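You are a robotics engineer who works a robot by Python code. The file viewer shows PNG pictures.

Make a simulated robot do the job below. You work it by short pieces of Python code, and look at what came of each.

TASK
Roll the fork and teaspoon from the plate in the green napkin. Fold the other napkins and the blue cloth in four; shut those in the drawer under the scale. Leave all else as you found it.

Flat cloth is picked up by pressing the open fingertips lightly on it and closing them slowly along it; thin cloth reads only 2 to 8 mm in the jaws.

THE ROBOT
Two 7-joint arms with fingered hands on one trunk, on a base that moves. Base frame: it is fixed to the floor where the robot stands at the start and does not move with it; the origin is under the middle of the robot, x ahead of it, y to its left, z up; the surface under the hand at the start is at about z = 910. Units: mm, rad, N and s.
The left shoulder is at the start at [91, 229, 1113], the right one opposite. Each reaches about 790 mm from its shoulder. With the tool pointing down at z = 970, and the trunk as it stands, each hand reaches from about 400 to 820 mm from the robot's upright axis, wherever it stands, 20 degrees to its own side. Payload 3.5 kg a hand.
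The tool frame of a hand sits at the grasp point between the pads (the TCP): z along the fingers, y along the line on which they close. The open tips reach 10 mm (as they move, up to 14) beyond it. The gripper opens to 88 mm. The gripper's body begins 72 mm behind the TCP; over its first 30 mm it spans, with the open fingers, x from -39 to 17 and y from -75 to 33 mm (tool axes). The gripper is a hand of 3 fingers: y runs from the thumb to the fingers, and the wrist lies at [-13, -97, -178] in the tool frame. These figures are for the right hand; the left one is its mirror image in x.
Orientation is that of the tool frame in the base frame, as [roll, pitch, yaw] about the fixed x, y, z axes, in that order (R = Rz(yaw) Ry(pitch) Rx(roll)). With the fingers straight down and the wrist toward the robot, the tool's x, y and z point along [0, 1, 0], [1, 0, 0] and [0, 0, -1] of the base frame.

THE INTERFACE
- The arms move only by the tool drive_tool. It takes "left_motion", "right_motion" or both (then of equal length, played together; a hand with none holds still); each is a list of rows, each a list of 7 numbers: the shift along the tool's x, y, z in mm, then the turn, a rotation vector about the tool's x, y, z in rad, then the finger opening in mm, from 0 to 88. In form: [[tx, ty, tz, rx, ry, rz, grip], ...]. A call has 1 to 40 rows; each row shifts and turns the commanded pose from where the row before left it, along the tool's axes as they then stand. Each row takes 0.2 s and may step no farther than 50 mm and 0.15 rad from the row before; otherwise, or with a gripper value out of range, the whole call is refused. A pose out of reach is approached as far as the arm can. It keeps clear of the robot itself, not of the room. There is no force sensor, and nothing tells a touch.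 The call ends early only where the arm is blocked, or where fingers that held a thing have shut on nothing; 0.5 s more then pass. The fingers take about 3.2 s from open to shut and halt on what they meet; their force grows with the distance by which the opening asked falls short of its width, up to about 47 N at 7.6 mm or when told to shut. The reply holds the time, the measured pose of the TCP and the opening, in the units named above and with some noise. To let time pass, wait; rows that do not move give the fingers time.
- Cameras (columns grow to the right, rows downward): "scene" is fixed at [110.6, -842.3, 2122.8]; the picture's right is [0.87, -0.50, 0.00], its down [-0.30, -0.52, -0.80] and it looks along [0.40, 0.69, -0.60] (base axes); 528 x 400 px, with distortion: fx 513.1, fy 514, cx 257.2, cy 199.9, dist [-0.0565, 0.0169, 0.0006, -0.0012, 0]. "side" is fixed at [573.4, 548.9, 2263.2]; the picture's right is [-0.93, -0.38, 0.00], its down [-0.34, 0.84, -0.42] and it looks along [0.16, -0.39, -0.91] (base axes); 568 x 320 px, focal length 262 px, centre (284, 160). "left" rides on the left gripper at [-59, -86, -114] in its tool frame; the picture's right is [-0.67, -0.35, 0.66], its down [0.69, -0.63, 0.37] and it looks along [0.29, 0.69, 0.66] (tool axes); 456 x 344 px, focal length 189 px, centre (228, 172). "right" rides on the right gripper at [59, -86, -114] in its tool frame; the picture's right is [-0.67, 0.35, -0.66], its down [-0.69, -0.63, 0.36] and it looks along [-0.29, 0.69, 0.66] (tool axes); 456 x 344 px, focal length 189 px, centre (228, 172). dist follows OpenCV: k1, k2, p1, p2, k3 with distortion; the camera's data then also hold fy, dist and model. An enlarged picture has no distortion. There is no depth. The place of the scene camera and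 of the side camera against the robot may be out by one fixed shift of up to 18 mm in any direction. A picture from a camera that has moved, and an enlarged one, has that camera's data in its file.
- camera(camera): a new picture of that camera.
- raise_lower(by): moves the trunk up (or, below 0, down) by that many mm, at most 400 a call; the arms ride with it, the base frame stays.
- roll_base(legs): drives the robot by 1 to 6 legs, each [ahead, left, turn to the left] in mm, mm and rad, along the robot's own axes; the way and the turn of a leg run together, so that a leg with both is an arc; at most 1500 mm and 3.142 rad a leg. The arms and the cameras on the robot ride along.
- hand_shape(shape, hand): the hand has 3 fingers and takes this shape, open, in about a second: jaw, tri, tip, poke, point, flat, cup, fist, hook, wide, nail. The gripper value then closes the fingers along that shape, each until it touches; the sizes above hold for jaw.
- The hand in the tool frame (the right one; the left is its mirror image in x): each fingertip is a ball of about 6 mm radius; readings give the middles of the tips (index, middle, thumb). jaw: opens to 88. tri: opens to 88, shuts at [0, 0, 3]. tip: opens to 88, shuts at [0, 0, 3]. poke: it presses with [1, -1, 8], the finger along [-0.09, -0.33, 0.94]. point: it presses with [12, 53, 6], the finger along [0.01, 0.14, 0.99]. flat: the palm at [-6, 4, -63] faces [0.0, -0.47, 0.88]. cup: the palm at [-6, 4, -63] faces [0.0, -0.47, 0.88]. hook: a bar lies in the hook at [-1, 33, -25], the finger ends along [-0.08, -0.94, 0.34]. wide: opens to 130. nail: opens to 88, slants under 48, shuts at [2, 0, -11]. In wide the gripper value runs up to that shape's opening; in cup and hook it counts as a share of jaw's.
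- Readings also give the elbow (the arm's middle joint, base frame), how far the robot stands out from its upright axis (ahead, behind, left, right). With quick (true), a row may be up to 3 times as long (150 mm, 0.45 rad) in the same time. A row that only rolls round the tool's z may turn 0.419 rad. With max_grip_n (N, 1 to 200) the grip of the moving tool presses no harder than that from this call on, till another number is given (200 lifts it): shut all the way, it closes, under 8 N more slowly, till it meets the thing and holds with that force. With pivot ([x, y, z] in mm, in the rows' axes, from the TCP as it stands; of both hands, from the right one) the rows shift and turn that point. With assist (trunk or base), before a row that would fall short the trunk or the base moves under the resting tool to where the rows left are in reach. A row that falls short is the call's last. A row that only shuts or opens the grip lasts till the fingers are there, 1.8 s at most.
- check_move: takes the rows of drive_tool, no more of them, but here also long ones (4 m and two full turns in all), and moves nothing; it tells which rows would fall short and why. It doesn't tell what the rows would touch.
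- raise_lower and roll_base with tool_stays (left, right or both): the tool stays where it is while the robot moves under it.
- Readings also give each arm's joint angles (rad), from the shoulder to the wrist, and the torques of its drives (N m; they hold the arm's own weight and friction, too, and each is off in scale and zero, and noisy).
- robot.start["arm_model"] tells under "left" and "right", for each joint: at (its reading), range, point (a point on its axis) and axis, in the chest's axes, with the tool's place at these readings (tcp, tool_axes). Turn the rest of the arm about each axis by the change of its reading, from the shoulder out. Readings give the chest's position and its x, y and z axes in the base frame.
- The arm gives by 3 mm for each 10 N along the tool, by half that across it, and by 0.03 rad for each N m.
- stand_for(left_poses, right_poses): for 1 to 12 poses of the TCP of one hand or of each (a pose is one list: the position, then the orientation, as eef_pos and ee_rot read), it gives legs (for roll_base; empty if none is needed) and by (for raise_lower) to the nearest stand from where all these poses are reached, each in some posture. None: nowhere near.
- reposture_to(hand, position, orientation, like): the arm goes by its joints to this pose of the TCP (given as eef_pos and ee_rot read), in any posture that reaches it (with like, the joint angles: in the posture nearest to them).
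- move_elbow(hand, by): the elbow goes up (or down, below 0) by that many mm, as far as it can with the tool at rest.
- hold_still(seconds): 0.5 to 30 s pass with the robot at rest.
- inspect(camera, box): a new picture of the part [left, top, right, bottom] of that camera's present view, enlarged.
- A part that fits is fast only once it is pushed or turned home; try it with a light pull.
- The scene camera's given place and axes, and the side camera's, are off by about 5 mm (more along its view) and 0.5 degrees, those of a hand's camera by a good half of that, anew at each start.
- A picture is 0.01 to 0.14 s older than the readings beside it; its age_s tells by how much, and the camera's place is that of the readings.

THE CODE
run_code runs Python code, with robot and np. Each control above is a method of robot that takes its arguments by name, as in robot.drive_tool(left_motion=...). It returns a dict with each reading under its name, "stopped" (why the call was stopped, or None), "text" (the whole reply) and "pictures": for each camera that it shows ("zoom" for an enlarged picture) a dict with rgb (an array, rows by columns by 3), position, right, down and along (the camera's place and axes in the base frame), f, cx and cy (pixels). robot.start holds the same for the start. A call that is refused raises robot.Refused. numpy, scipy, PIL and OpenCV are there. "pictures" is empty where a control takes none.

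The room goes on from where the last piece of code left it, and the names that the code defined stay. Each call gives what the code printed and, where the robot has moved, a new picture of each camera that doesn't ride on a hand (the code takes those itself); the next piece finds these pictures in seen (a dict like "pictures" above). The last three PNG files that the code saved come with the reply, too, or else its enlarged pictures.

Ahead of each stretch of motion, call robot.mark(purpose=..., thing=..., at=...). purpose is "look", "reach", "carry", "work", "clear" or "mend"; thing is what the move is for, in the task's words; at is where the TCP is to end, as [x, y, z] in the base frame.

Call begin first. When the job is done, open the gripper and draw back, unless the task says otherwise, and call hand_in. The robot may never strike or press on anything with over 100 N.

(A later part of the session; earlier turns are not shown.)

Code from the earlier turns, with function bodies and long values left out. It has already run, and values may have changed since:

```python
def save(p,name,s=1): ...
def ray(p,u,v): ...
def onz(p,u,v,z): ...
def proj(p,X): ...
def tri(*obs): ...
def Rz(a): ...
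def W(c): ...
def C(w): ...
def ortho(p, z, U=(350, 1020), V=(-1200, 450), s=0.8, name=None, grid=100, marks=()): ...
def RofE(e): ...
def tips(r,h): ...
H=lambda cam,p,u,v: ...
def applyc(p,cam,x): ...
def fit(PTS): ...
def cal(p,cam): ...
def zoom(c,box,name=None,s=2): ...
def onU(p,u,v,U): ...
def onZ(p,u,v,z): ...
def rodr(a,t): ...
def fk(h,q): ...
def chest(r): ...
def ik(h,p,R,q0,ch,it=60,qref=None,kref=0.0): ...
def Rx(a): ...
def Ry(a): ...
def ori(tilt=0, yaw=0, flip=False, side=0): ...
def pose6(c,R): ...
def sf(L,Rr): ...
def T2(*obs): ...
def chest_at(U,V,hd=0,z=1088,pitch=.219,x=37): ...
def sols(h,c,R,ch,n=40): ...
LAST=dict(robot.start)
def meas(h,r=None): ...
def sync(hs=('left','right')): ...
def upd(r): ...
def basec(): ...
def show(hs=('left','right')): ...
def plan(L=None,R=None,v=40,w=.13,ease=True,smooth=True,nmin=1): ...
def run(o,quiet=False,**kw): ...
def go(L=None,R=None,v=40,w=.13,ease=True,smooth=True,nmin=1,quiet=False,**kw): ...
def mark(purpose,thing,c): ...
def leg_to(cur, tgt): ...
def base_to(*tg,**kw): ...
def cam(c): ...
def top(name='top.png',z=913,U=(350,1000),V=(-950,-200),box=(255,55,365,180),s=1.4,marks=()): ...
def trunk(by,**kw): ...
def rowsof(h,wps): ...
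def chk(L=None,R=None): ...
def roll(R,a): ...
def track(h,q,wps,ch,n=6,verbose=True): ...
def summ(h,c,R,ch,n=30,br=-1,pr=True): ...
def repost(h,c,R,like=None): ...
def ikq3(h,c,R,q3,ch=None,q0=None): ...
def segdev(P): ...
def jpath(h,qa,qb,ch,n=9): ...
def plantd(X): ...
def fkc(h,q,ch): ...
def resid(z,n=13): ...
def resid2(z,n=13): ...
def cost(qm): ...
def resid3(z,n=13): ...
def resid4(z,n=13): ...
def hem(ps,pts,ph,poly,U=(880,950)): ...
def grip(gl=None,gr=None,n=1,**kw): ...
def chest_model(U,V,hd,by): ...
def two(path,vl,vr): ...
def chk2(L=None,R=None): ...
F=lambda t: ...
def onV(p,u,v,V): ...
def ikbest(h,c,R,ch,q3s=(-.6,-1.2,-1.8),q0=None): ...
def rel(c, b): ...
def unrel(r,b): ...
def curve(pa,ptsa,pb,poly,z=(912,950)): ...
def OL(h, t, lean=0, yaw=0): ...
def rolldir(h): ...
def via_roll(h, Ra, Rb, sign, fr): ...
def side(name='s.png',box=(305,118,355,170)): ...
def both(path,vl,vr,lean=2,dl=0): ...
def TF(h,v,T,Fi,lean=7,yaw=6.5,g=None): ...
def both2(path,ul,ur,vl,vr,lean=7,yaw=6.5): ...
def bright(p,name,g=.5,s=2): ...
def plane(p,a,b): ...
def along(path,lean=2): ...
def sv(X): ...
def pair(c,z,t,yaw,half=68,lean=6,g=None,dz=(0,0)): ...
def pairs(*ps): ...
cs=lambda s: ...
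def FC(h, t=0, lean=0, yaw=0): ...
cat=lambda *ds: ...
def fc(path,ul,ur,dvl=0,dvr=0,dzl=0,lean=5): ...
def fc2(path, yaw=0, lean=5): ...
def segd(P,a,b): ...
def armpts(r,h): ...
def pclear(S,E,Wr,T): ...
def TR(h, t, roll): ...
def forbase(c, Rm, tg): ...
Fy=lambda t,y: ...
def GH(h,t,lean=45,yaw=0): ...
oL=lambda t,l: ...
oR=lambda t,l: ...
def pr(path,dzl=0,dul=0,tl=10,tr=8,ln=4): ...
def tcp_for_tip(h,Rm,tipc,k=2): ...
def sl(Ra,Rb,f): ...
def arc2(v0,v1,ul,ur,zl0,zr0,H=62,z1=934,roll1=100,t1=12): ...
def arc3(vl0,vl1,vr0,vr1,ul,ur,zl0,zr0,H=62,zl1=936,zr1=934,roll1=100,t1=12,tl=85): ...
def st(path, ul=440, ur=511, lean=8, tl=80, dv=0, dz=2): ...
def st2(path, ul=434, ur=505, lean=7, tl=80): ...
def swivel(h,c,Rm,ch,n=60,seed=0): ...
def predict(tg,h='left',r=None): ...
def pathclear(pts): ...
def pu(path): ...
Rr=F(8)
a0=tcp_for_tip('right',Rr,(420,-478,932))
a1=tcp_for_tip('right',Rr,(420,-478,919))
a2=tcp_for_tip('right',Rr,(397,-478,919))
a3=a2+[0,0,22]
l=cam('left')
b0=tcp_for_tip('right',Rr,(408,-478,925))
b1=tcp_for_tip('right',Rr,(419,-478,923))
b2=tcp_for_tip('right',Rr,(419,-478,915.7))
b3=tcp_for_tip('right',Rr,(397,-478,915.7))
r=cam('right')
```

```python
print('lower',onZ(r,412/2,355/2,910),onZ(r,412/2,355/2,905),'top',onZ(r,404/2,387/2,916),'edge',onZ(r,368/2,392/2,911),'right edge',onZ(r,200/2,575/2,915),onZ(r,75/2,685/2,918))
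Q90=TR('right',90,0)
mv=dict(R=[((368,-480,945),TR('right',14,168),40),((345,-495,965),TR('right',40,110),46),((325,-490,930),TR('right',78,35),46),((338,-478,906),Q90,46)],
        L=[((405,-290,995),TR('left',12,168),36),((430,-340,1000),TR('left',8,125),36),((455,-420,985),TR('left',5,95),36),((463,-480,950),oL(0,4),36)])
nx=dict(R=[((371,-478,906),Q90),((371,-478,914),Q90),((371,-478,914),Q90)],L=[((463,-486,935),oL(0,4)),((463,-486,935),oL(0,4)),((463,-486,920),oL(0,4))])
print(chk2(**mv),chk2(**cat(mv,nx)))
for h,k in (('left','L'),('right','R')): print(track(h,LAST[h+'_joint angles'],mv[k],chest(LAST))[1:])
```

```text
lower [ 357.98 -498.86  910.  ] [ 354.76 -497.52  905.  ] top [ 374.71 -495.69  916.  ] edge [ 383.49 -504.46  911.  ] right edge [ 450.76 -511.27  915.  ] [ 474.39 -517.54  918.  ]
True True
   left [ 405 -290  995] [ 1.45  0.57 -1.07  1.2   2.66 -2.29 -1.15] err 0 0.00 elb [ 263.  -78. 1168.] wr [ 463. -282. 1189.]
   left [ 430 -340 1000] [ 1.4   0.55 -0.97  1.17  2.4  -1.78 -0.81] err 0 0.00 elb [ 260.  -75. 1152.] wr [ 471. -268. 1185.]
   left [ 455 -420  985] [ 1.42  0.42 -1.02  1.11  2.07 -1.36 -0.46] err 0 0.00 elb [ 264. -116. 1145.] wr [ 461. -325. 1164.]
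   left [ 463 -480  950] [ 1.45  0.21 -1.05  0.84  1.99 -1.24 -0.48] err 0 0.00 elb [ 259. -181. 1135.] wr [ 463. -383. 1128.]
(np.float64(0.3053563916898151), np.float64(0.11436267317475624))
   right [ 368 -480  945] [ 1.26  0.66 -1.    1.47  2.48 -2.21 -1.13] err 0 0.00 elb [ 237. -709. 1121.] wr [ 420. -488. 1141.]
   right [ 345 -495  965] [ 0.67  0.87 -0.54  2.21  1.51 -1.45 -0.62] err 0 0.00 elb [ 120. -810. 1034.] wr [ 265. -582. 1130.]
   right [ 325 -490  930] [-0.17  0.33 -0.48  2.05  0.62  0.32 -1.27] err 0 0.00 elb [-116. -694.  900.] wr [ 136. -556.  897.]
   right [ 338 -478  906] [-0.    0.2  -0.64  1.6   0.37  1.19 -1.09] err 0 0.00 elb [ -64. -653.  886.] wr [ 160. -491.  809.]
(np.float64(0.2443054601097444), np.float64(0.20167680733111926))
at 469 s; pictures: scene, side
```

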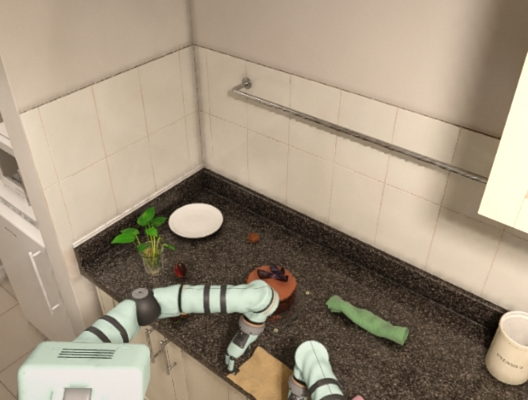

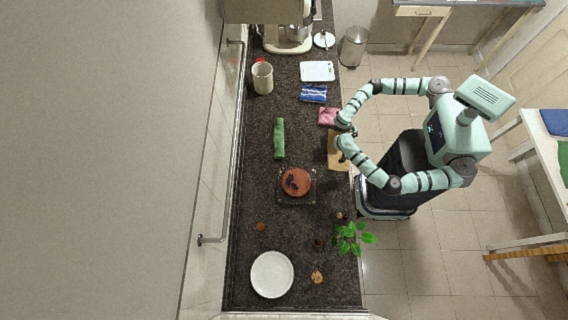

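```python
mark('reach','tan napkin',(371,-478,912))
go(**mv,v=36,w=.14)
l1=zoom('left',(126,80,326,300)); r1=zoom('right',(126,100,306,280)); save(np.hstack([l1['rgb'],r1['rgb']]),'h2.png',2)
p=top('top.png',z=913,U=(300,620),V=(-650,-150),s=2,box=(300,100,375,180))
```

```text
t 475.1 stopped None base [ -98.97 -366.75   -0.01] chest [ -93.48 -368.65 1187.9 ] pitch 0.100
  left [ 462.6  -479.42  951.  ] off [-0.4   0.58  1.  ] ang 0.004 g 35.1 q [ 1.45  0.21 -1.05  0.86  1.98 -1.25 -0.46] elb [ 258. -179. 1136.]
  right [ 335.14 -477.54  908.2 ] off [-2.86  0.46  2.2 ] ang 0.012 g 44.4 q [-0.02  0.21 -0.64  1.64  0.38  1.16 -1.09] elb [ -71. -654.  886.]
at 475 s; pictures: scene, side, h2.png, top.png
```

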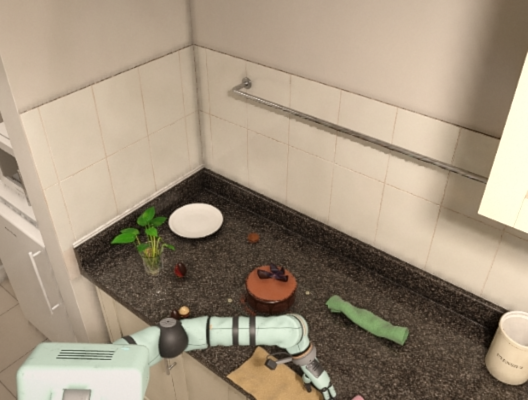

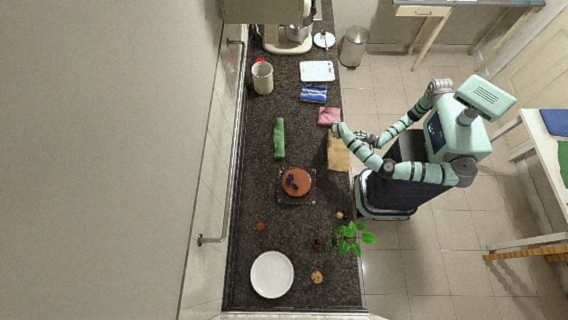

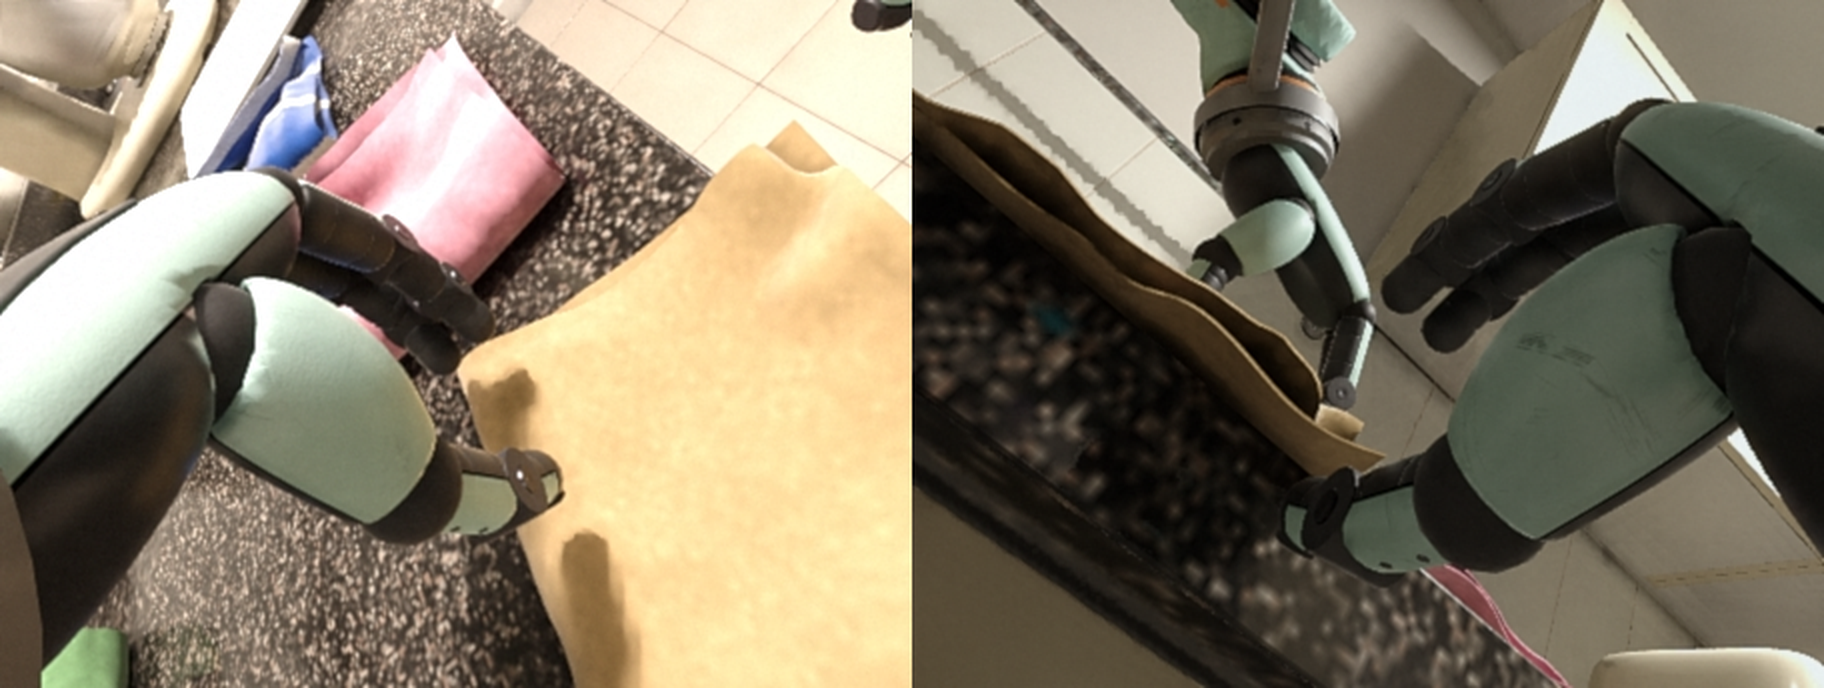

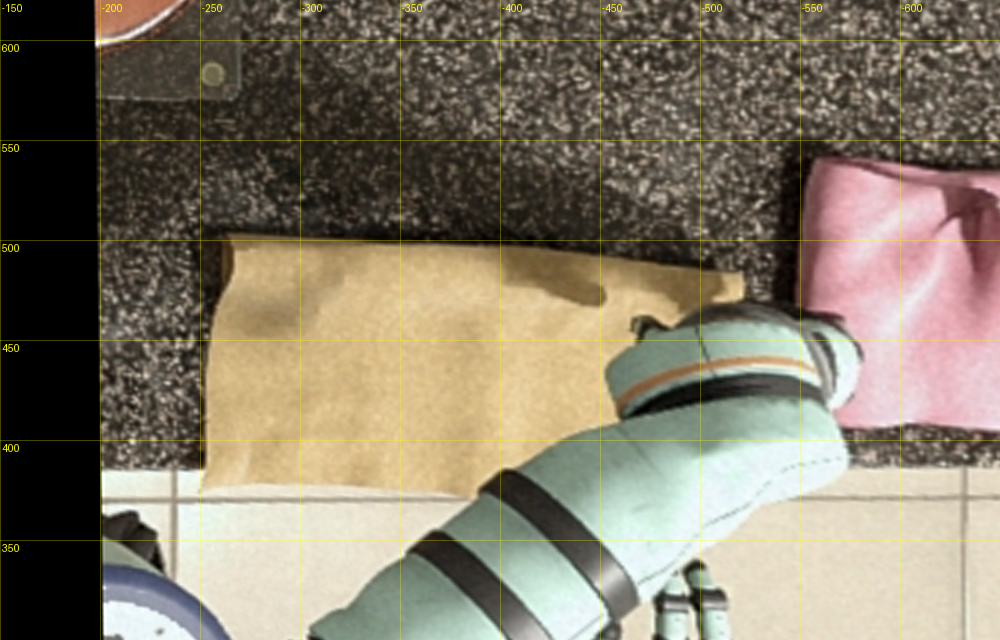

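```python
print('lower corner',T2((l1,795,121),(r1,1385-912,456)),'top corner',T2((l1,752,143),(r1,1363-912,425)))
print('top hem'); curve(l1,[(765,147),(805,175),(838,166),(860,182),(885,200),(908,222)],r1,[(u-912,v) for u,v in [(1363,425),(1345,411),(1320,404),(1322,385),(1290,345),(1235,303),(1170,268),(1100,225)]],z=(905,940))
for u,v in ((690,210),(620,265),(540,320),(460,362),(480,440),(540,590)): print(onZ(l1,u/2,v/2,917))
print(onZ(l1,710/2,175/2,911),onZ(l1,560/2,62/2,911))
```

```text
lower corner (array([ 362.52, -498.28,  914.72]), [1.0, 1.0]) top corner (array([ 374.59, -494.96,  925.48]), [0.8, 0.8])
top hem
   [ 374.3 -490.5  925.6] 0.0
   [ 375.  -475.5  928. ] 0.2
   [ 369.  -473.9  923.8] 0.2
   [ 369.9 -466.2  926. ] 0.1
   [ 370.2 -459.5  925.8] 0.3
   [ 371.5 -452.8  925.8] 0.3
[ 396.83 -499.47  917.  ]
[ 421.45 -503.46  917.  ]
[ 452.36 -510.97  917.  ]
[ 486.79 -524.13  917.  ]
[ 493.04 -494.28  917.  ]
[ 495.8  -445.83  917.  ]
[ 385.97 -507.6   911.  ] [ 386.76 -599.66  911.  ]
at 475 s; pictures: none, as the robot has not moved
```

```python
sync()
a1=dict(R=[((355,-474,912),Q90,44),((372,-474,913),Q90,44)],L=[((466,-483,942),oL(0,4)),((469,-485,934),oL(0,4))])
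a2=dict(R=[((372,-474,926),Q90,26),((373,-474,939),Q90,26),((380,-474,939),Q90,26),((387,-474,939),Q90,26)])
print(chk2(**a1),chk2(R=a1['R']+a2['R']))
go(**a1,v=12,quiet=True); go(**a2,v=6)
print(C(tips(LAST,'right')))
l1=zoom('left',(126,80,326,300)); r1=zoom('right',(126,100,306,280)); save(np.hstack([l1['rgb'],r1['rgb']]),'h2.png',2)
```

```text
True True
t 478.8 stopped None base [ -98.97 -366.75   -0.01] chest [ -93.48 -368.65 1188.  ] pitch 0.100
  right [ 387.45 -473.91  938.8 ] off [ 0.45  0.09 -0.2 ] ang 0.003 g 25.5 q [ 0.1   0.16 -0.56  1.61  0.47  1.03 -1.08] elb [ -32. -641.  885.]
[[ 391.29 -468.72  957.7 ]
 [ 390.85 -482.42  957.3 ]
 [ 389.63 -473.62  919.8 ]]
at 479 s; pictures: scene, side, h2.png
```

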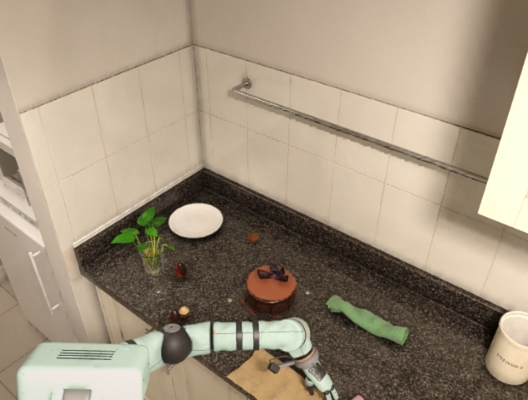

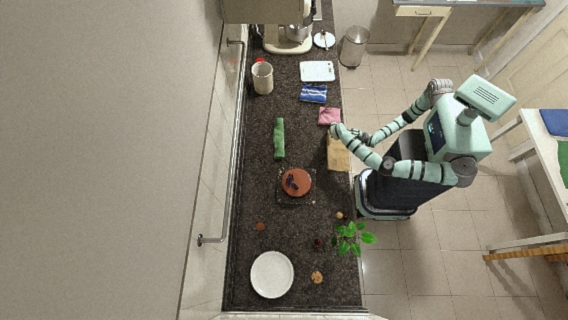

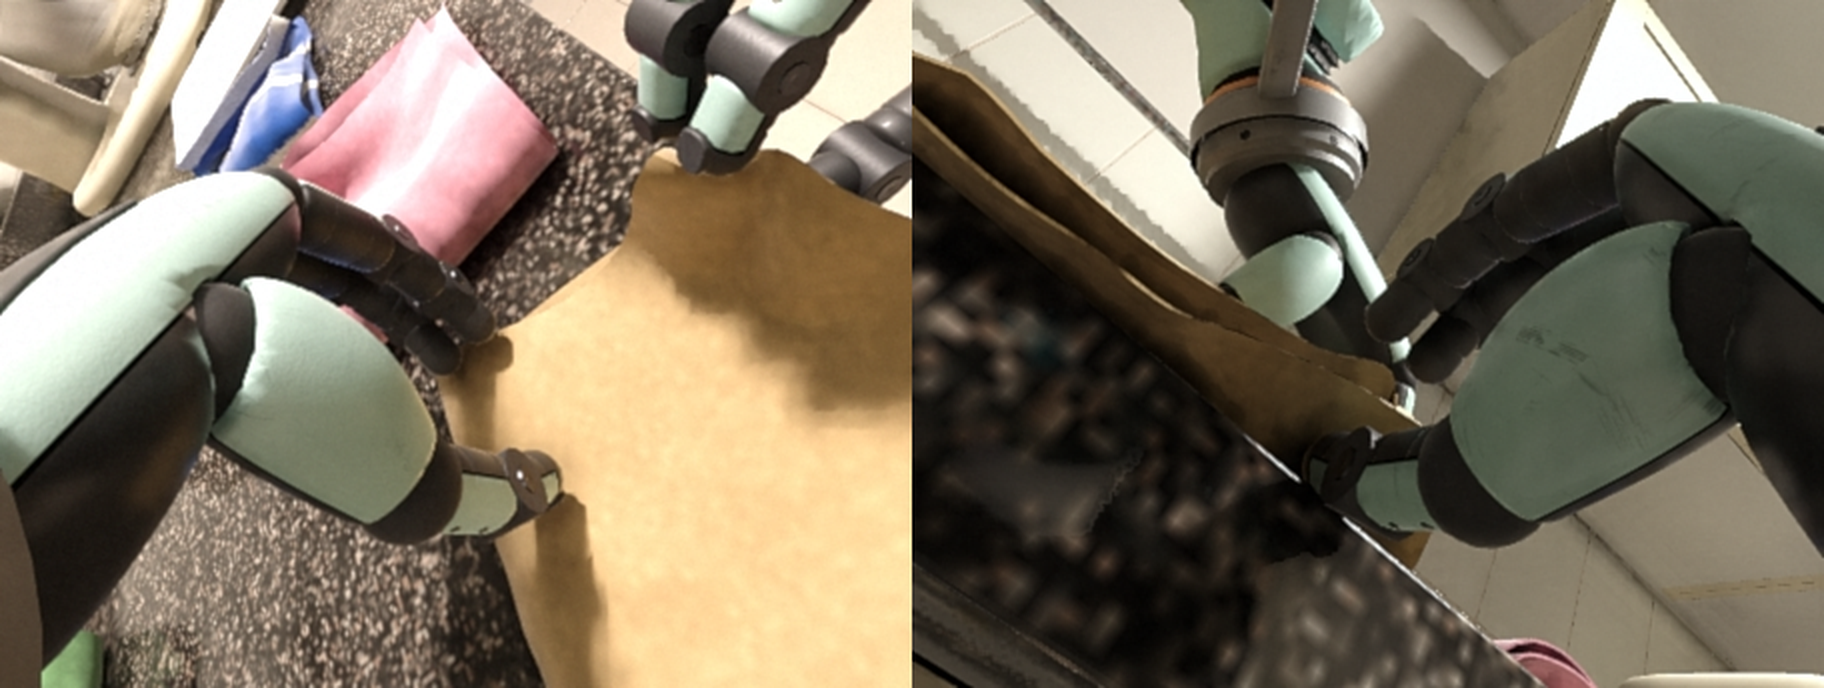

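```python
for u,v in ((620,245),(560,292),(500,333),(442,378),(465,450),(520,600)): print(onZ(l1,u/2,v/2,917))
print('top hem'); curve(l1,[(662,150),(765,150),(800,160),(850,190),(905,218)],r1,[(u-912,v) for u,v in [(1395,400),(1395,372),(1375,360),(1335,352),(1290,330),(1235,295),(1170,262),(1100,210)]],z=(915,960))
```

```text
[ 421.44 -501.27  917.  ]
[ 442.67 -504.99  917.  ]
[ 465.65 -510.85  917.  ]
[ 491.98 -515.72  917.  ]
[ 494.76 -489.3   917.  ]
[ 497.17 -446.15  917.  ]
top hem
   [ 398.4 -480.   954.2] 0.1
   [ 386.8 -470.5  944.2] 0.2
   [ 384.4 -466.   940.8] 0.2
   [ 383.1 -458.1  935.2] 0.1
   [ 381.4 -449.6  931.4] 0.2
at 479 s; pictures: none, as the robot has not moved
```

```python
mark('mend','tan napkin',(371,-474,910))
go(R=[((374,-474,938),Q90,26),((371,-474,930),Q90,44),((371,-474,912),Q90,44)],v=8,quiet=True)
l1=zoom('left',(126,80,326,300)); r1=zoom('right',(126,100,306,280)); save(np.hstack([l1['rgb'],r1['rgb']]),'h2.png',2)
show(); print(C(tips(LAST,'left')))
```

```text
t 480.5 stopped None base [ -98.97 -366.75   -0.01] chest [ -93.33 -368.82 1188.3 ] pitch 0.100
  left [ 469.02 -484.46  934.6 ] off [0.02 0.54 0.6 ] ang 0.003 g 35.1 q [ 1.44  0.16 -1.03  0.75  1.98 -1.24 -0.54] elb [ 254. -193. 1130.]
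  right [ 371.62 -474.67  911.8 ] off [ 0.62 -0.67 -0.2 ] ang 0.005 g 42.9 q [ 0.08  0.18 -0.61  1.55  0.42  1.14 -1.08] elb [ -38. -644.  886.]
[[ 463.86 -509.28  931.58]
 [ 478.08 -508.45  931.64]
 [ 469.11 -461.17  932.57]]
at 480 s; pictures: scene, side, h2.png
```

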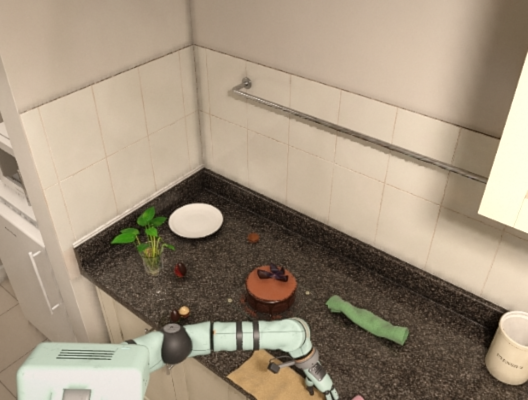

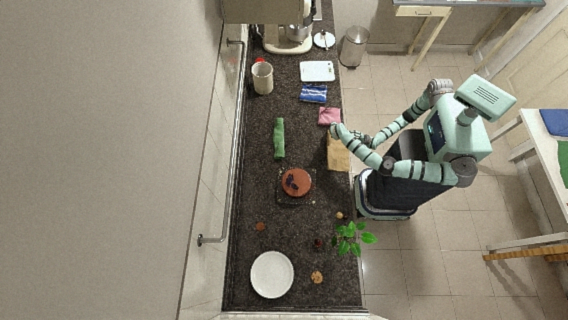

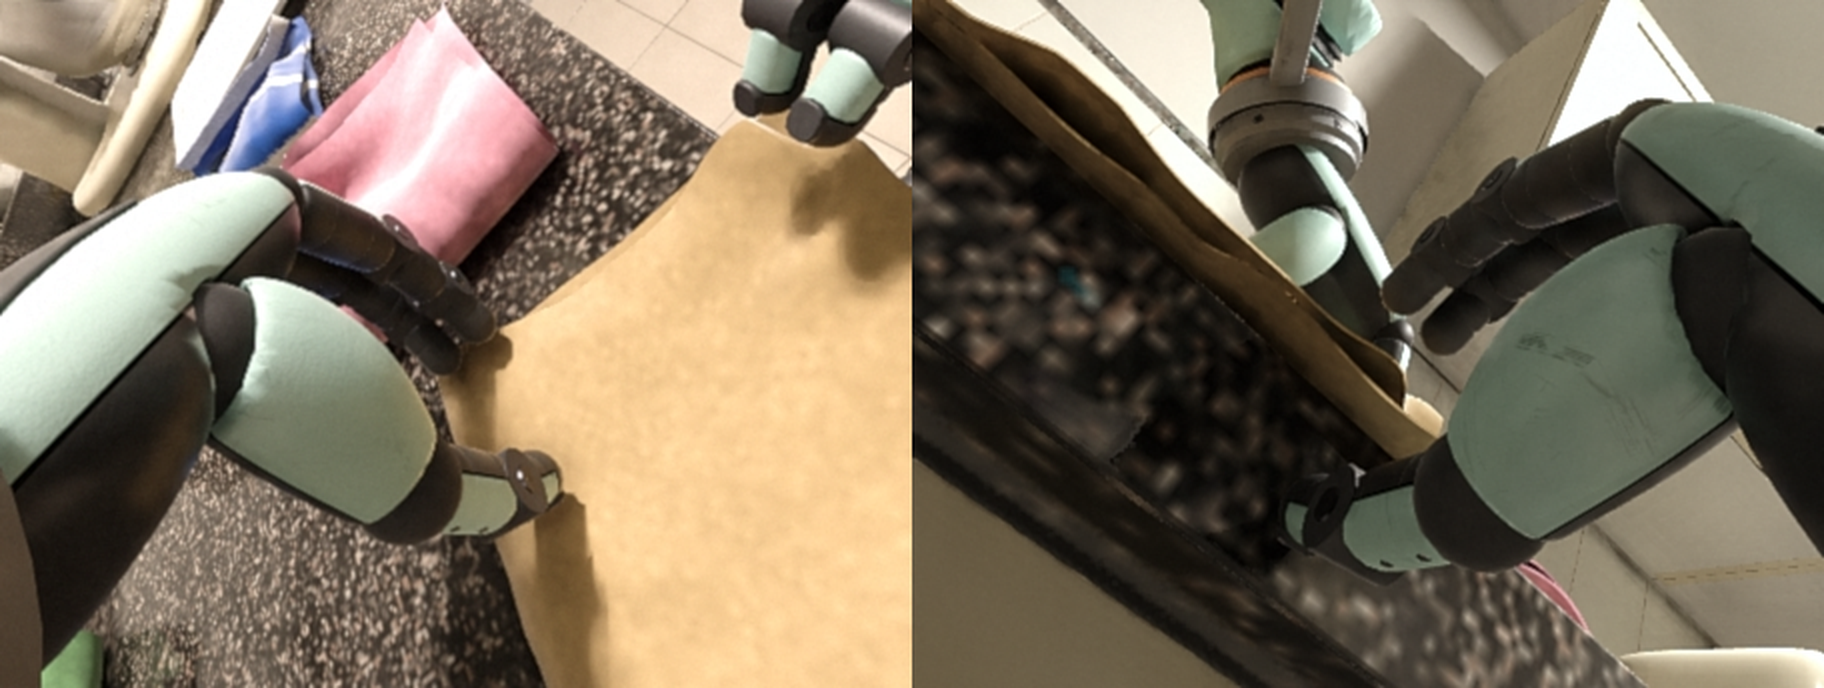

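```python
mark('work','tan napkin',(455,-478,920))
go(L=[((471,-478,929),oL(0,4)),((471,-478,920),oL(0,4))],v=8,quiet=True)
go(L=[((455,-478,920),oL(0,4))],v=5)
l1=zoom('left',(126,80,326,300)); r1=zoom('right',(126,100,306,280)); save(np.hstack([l1['rgb'],r1['rgb']]),'h2.png',2)
print(C(tips(LAST,'left')))
```

```text
t 483.1 stopped None base [ -98.97 -366.75   -0.01] chest [ -93.82 -368.41 1188.3 ] pitch 0.099
  left [ 455.14 -477.93  922.6 ] off [0.14 0.07 2.6 ] ang 0.007 g 35.7 q [ 1.39  0.21 -1.05  0.9   1.92 -1.2  -0.48] elb [ 254. -172. 1117.]
[[ 450.46 -502.17  918.42]
 [ 464.2  -501.94  919.78]
 [ 455.51 -452.65  919.46]]
at 483 s; pictures: scene, side, h2.png
```

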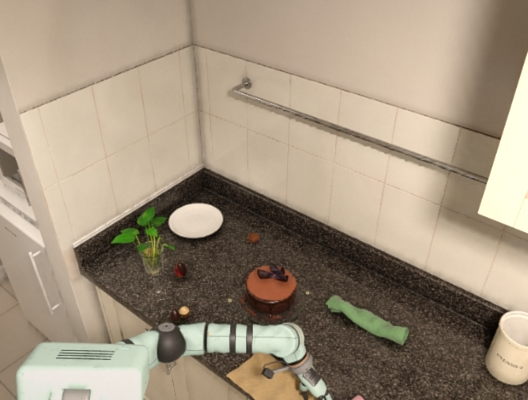

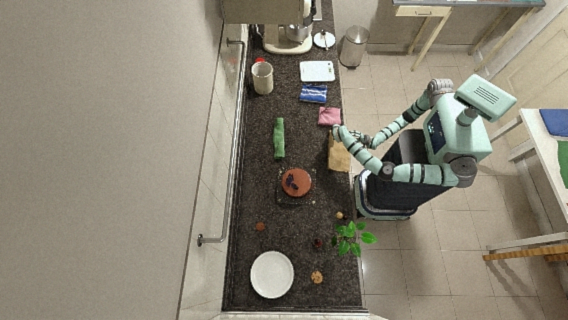

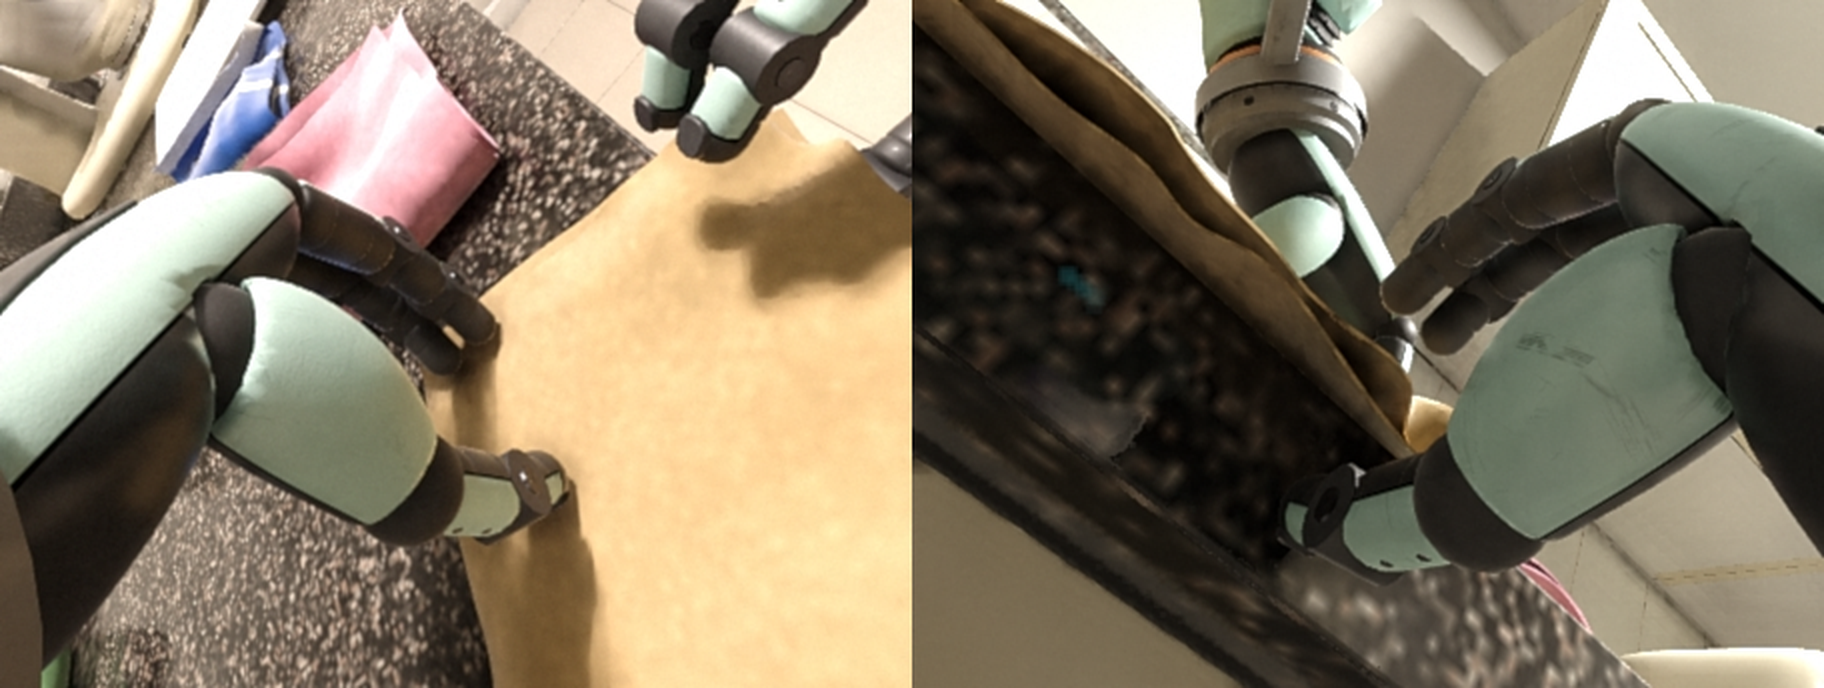

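```python
mark('reach','tan napkin',(372,-474,915))
go(R=[((372,-474,916),Q90,0)],nmin=9,max_grip_n=8,quiet=True)
if LAST['right_grip_width']>6: grip(None,0,1)
go(L=[((455,-478,921),oL(0,4),0)],nmin=1,max_grip_n=6,quiet=True)
for k in range(3):
    if LAST['left_grip_width']>3: grip(0,None,1)
show(); print(C(tips(LAST,'left')),C(tips(LAST,'right')))
l1=zoom('left',(126,80,326,300)); r1=zoom('right',(126,100,306,280)); save(np.hstack([l1['rgb'],r1['rgb']]),'h2.png',2)
ps=zoom('scene',(220,330,360,400),'s.png')
```

```text
t 489.4 stopped None base [ -98.97 -366.75   -0.01] chest [ -94.34 -368.64 1188.4 ] pitch 0.099
  left [ 454.78 -477.47  923.  ] off [-0.22  0.53  2.  ] ang 0.004 g 0.6 q [ 1.39  0.21 -1.06  0.89  1.92 -1.2  -0.48] elb [ 254. -172. 1117.]
t 489.4 stopped None base [ -98.97 -366.75   -0.01] chest [ -94.34 -368.64 1188.4 ] pitch 0.099
  left [ 454.78 -477.47  923.  ] off [-0.22  0.53  2.  ] ang 0.004 g 0.6 q [ 1.39  0.21 -1.06  0.89  1.92 -1.2  -0.48] elb [ 254. -172. 1117.]
  right [ 371.82 -474.43  915.8 ] off [-0.18 -0.43 -0.2 ] ang 0.005 g 0.0 q [ 0.08  0.18 -0.61  1.56  0.42  1.13 -1.08] elb [ -38. -644.  886.]
[[ 451.09 -485.4   918.47]
 [ 463.87 -481.17  919.12]
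 [ 454.47 -466.39  919.83]] [[ 375.44 -470.64  921.4 ]
 [ 376.17 -485.25  918.29]
 [ 376.11 -475.25  909.89]]
at 490 s; pictures: scene, side, h2.png, s.png
```

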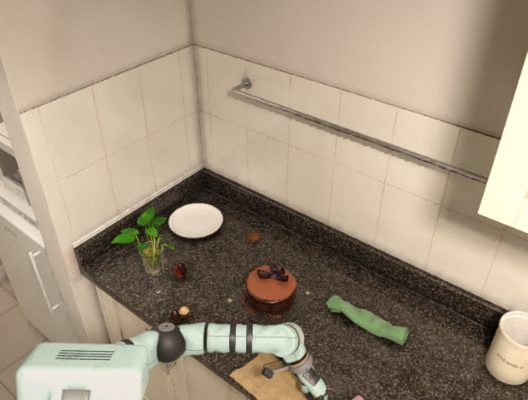

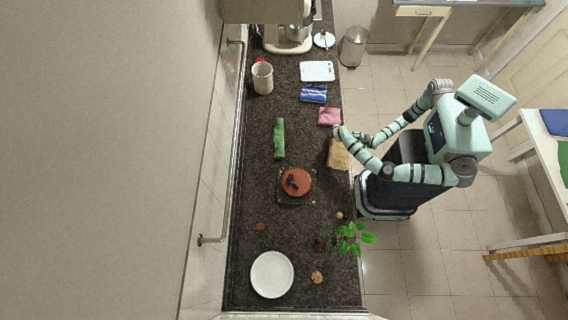

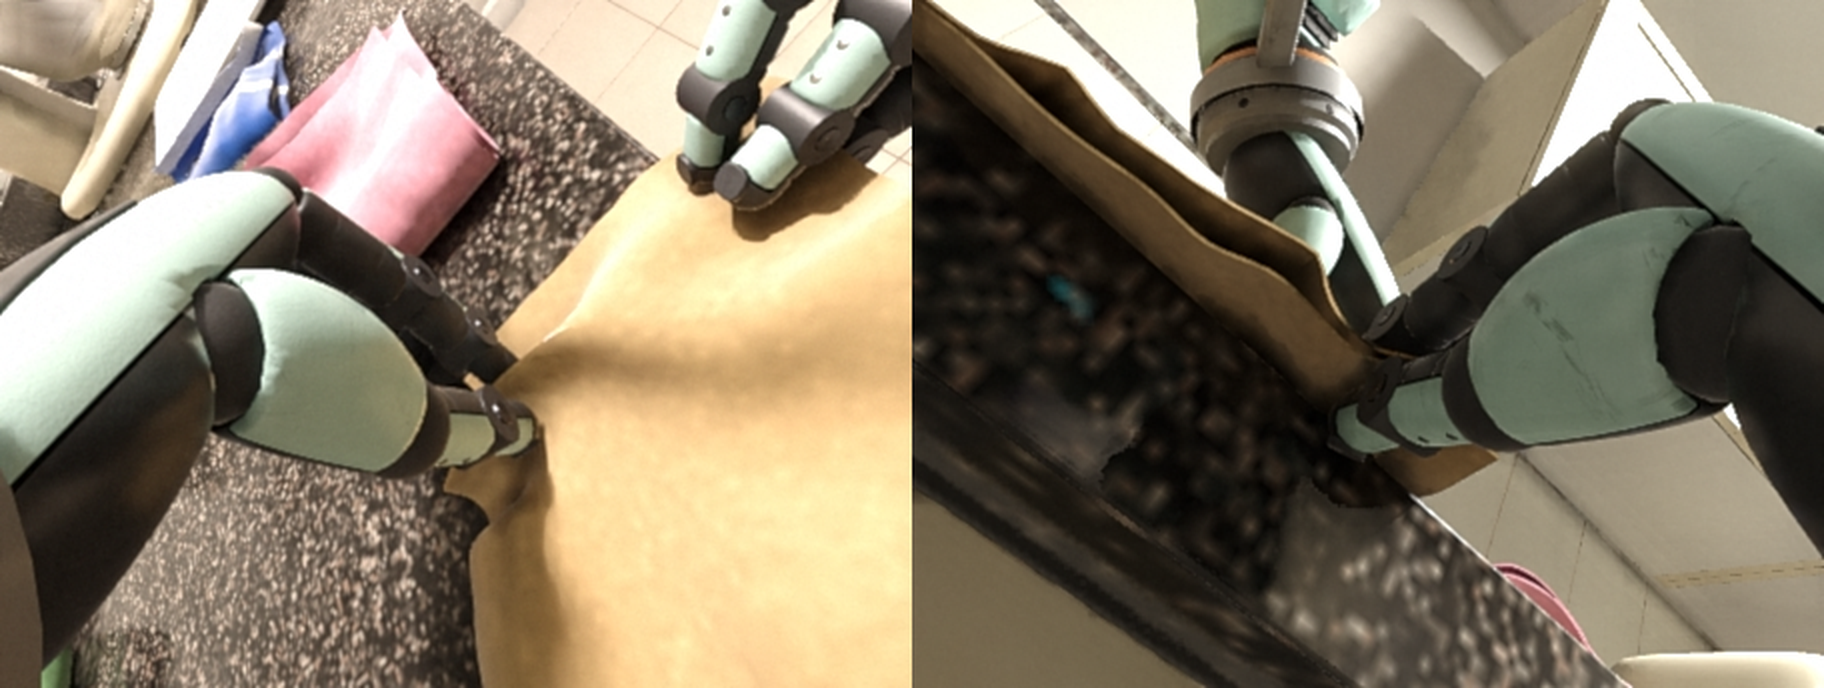

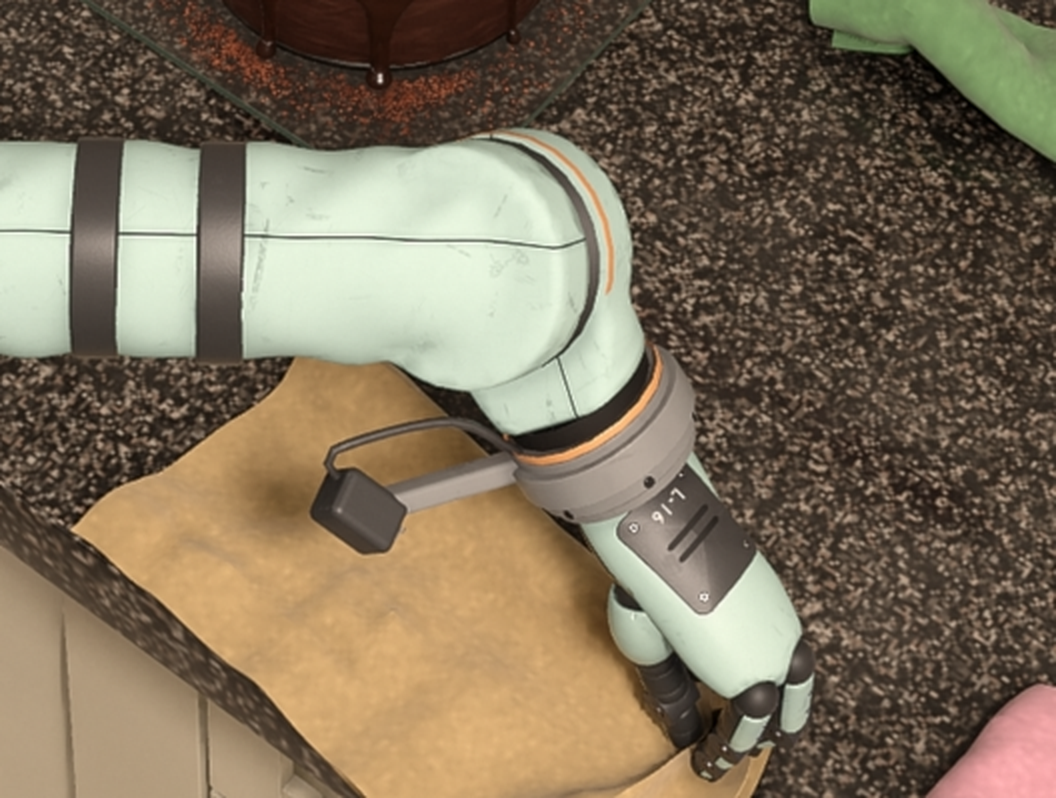

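```python
def tn(path,lean=6,tl=84):
    # rows: ur,vr,zr,roll,ul,vl,zl,t
    return dict(R=[((p[0],p[1],p[2]),TR('right',tl,p[3])) for p in path],L=[((p[4],p[5],p[6]),oL(p[7],lean)) for p in path])
f1=tn([(380,-473,935,8,463,-474,937,0),(400,-464,962,32,483,-465,958,-3),(415,-437,995,62,497,-439,988,-4),(418,-400,1030,82,500,-402,1022,-4)])
f2=tn([(418,-365,1018,95,500,-368,1008,4),(418,-325,985,106,500,-332,975,12),(418,-298,944,104,500,-308,938,15)])
print(chk2(**f1),chk2(**cat(f1,f2)))
mark('work','tan napkin',(418,-298,944))
go(**f1,v=16,w=.11)
l=cam('left'); r=cam('right'); save(np.hstack([l['rgb'],r['rgb']]),'h.png',2)
ps=zoom('scene',(220,310,360,400),'s.png')
p=top('top.png',z=913,U=(300,620),V=(-650,-150),s=2,box=(300,100,375,180))
```

```text
True True
t 493.9 stopped None base [ -98.97 -366.75   -0.01] chest [ -92.68 -368.53 1187.8 ] pitch 0.101
  left [ 499.86 -401.4  1022.7 ] off [-0.14  0.6   0.7 ] ang 0.006 g 0.0 q [ 1.54  0.39 -1.01  0.89  2.12 -1.46 -0.45] elb [ 268. -136. 1179.]
  right [ 419.5  -401.07 1030.1 ] off [ 1.5  -1.07  0.1 ] ang 0.002 g 0.0 q [ 0.32  0.15 -0.41  2.11  0.48 -0.76 -1.2 ] elb [  38. -637.  898.]
at 494 s; pictures: scene, side, h.png, s.png, top.png
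```

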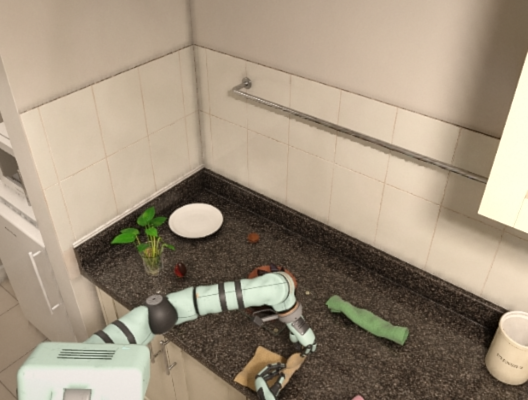

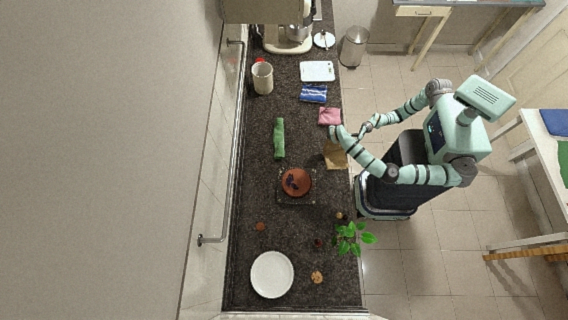

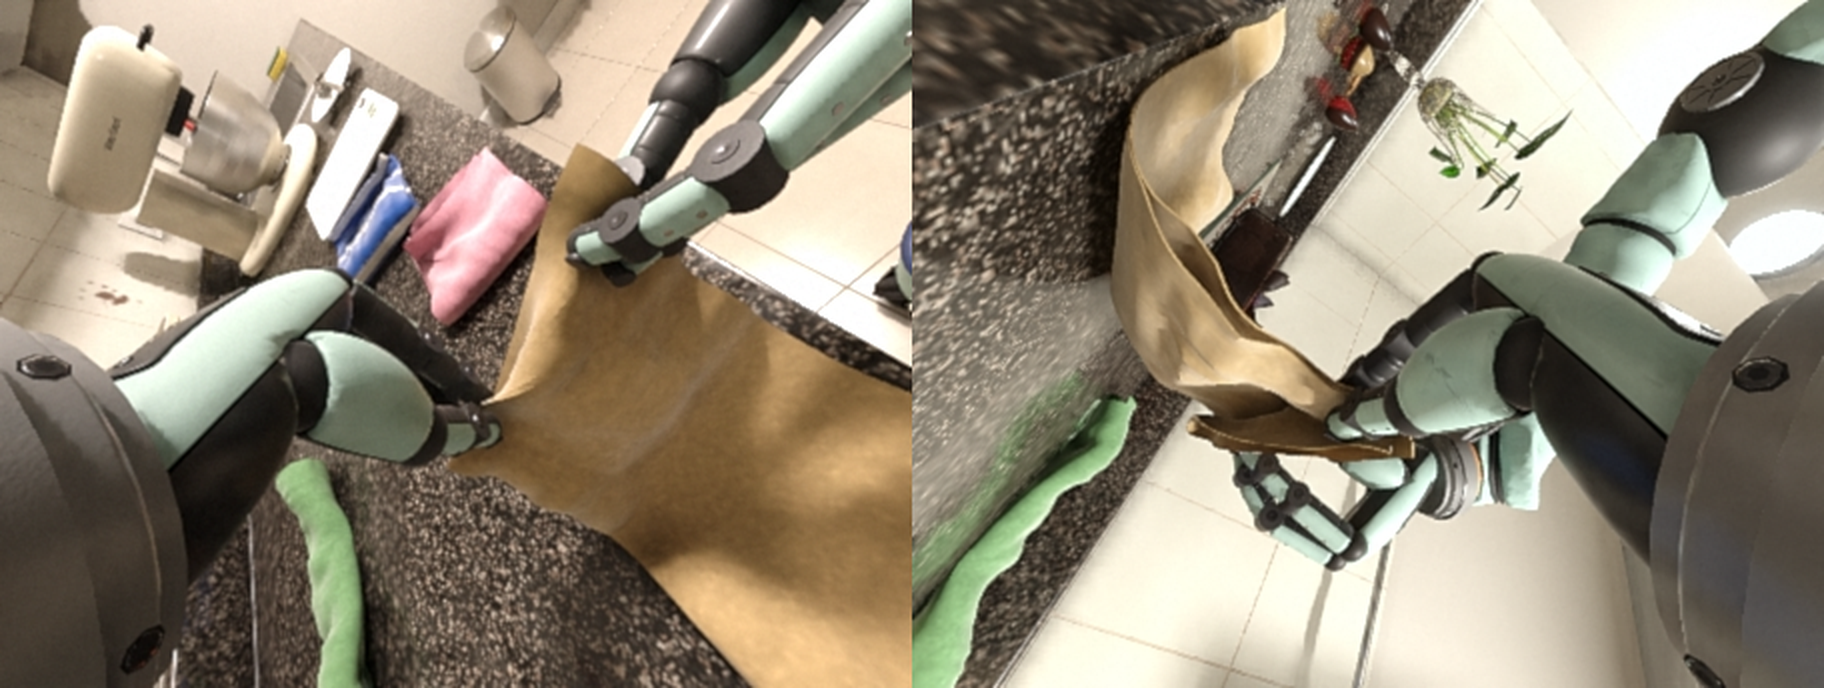

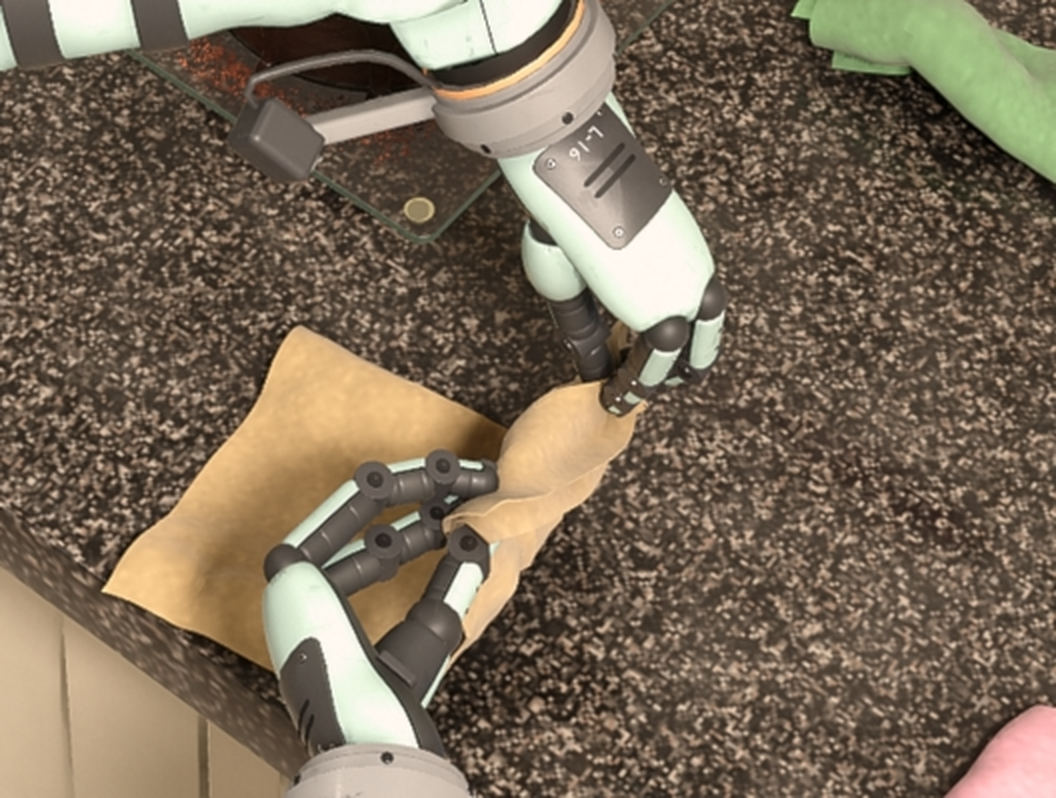

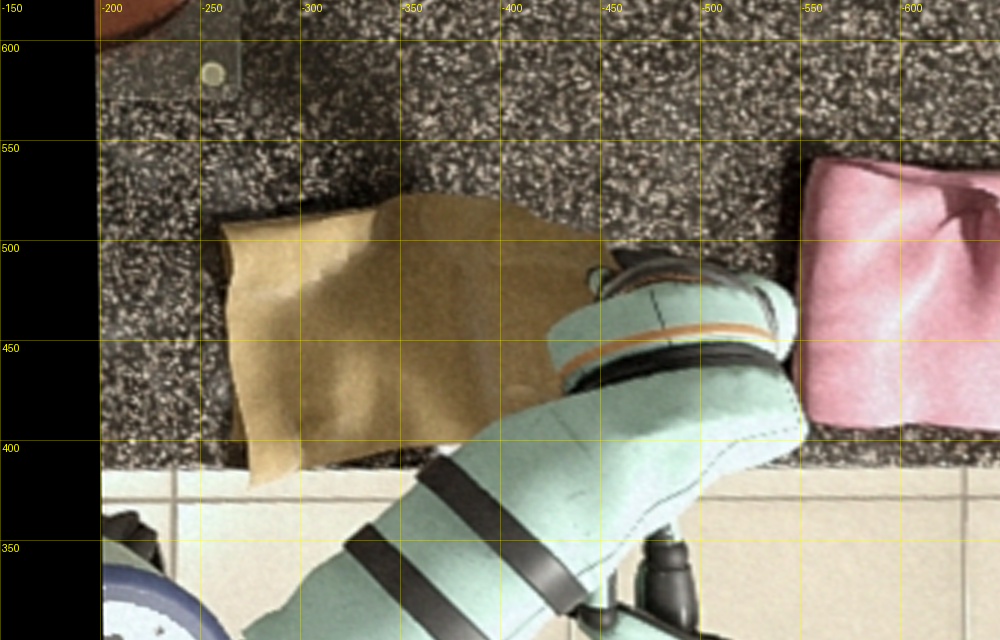

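```python
f2=tn([(418,-368,1014,95,499,-370,1003,4),(415,-325,982,106,495,-330,972,12),(412,-302,956,106,492,-310,948,15),(411,-292,942,104,491,-301,937,16)])
go(**f2,v=16,w=.11)
l=cam('left'); r=cam('right'); save(np.hstack([l['rgb'],r['rgb']]),'h.png',2)
ps=zoom('scene',(220,310,340,400),'s.png')
p=top('top.png',z=916,U=(330,580),V=(-500,-200),s=3,box=(310,130,365,180))
```

```text
t 496.9 stopped None base [ -98.97 -366.75   -0.01] chest [ -92.79 -367.42 1188.1 ] pitch 0.100
  left [ 490.48 -300.36  937.5 ] off [-0.52  0.64  0.5 ] ang 0.005 g 0.0 q [ 1.1   0.62 -0.78  1.1   2.23 -1.29 -0.86] elb [ 225.  -29. 1082.]
  right [ 412.84 -292.72  942.  ] off [ 1.84 -0.72  0.  ] ang 0.005 g 0.0 q [ 0.57  0.19 -0.85  1.81  0.   -0.87 -0.78] elb [ 103. -627.  926.]
at 497 s; pictures: scene, side, h.png, s.png, top.png
```

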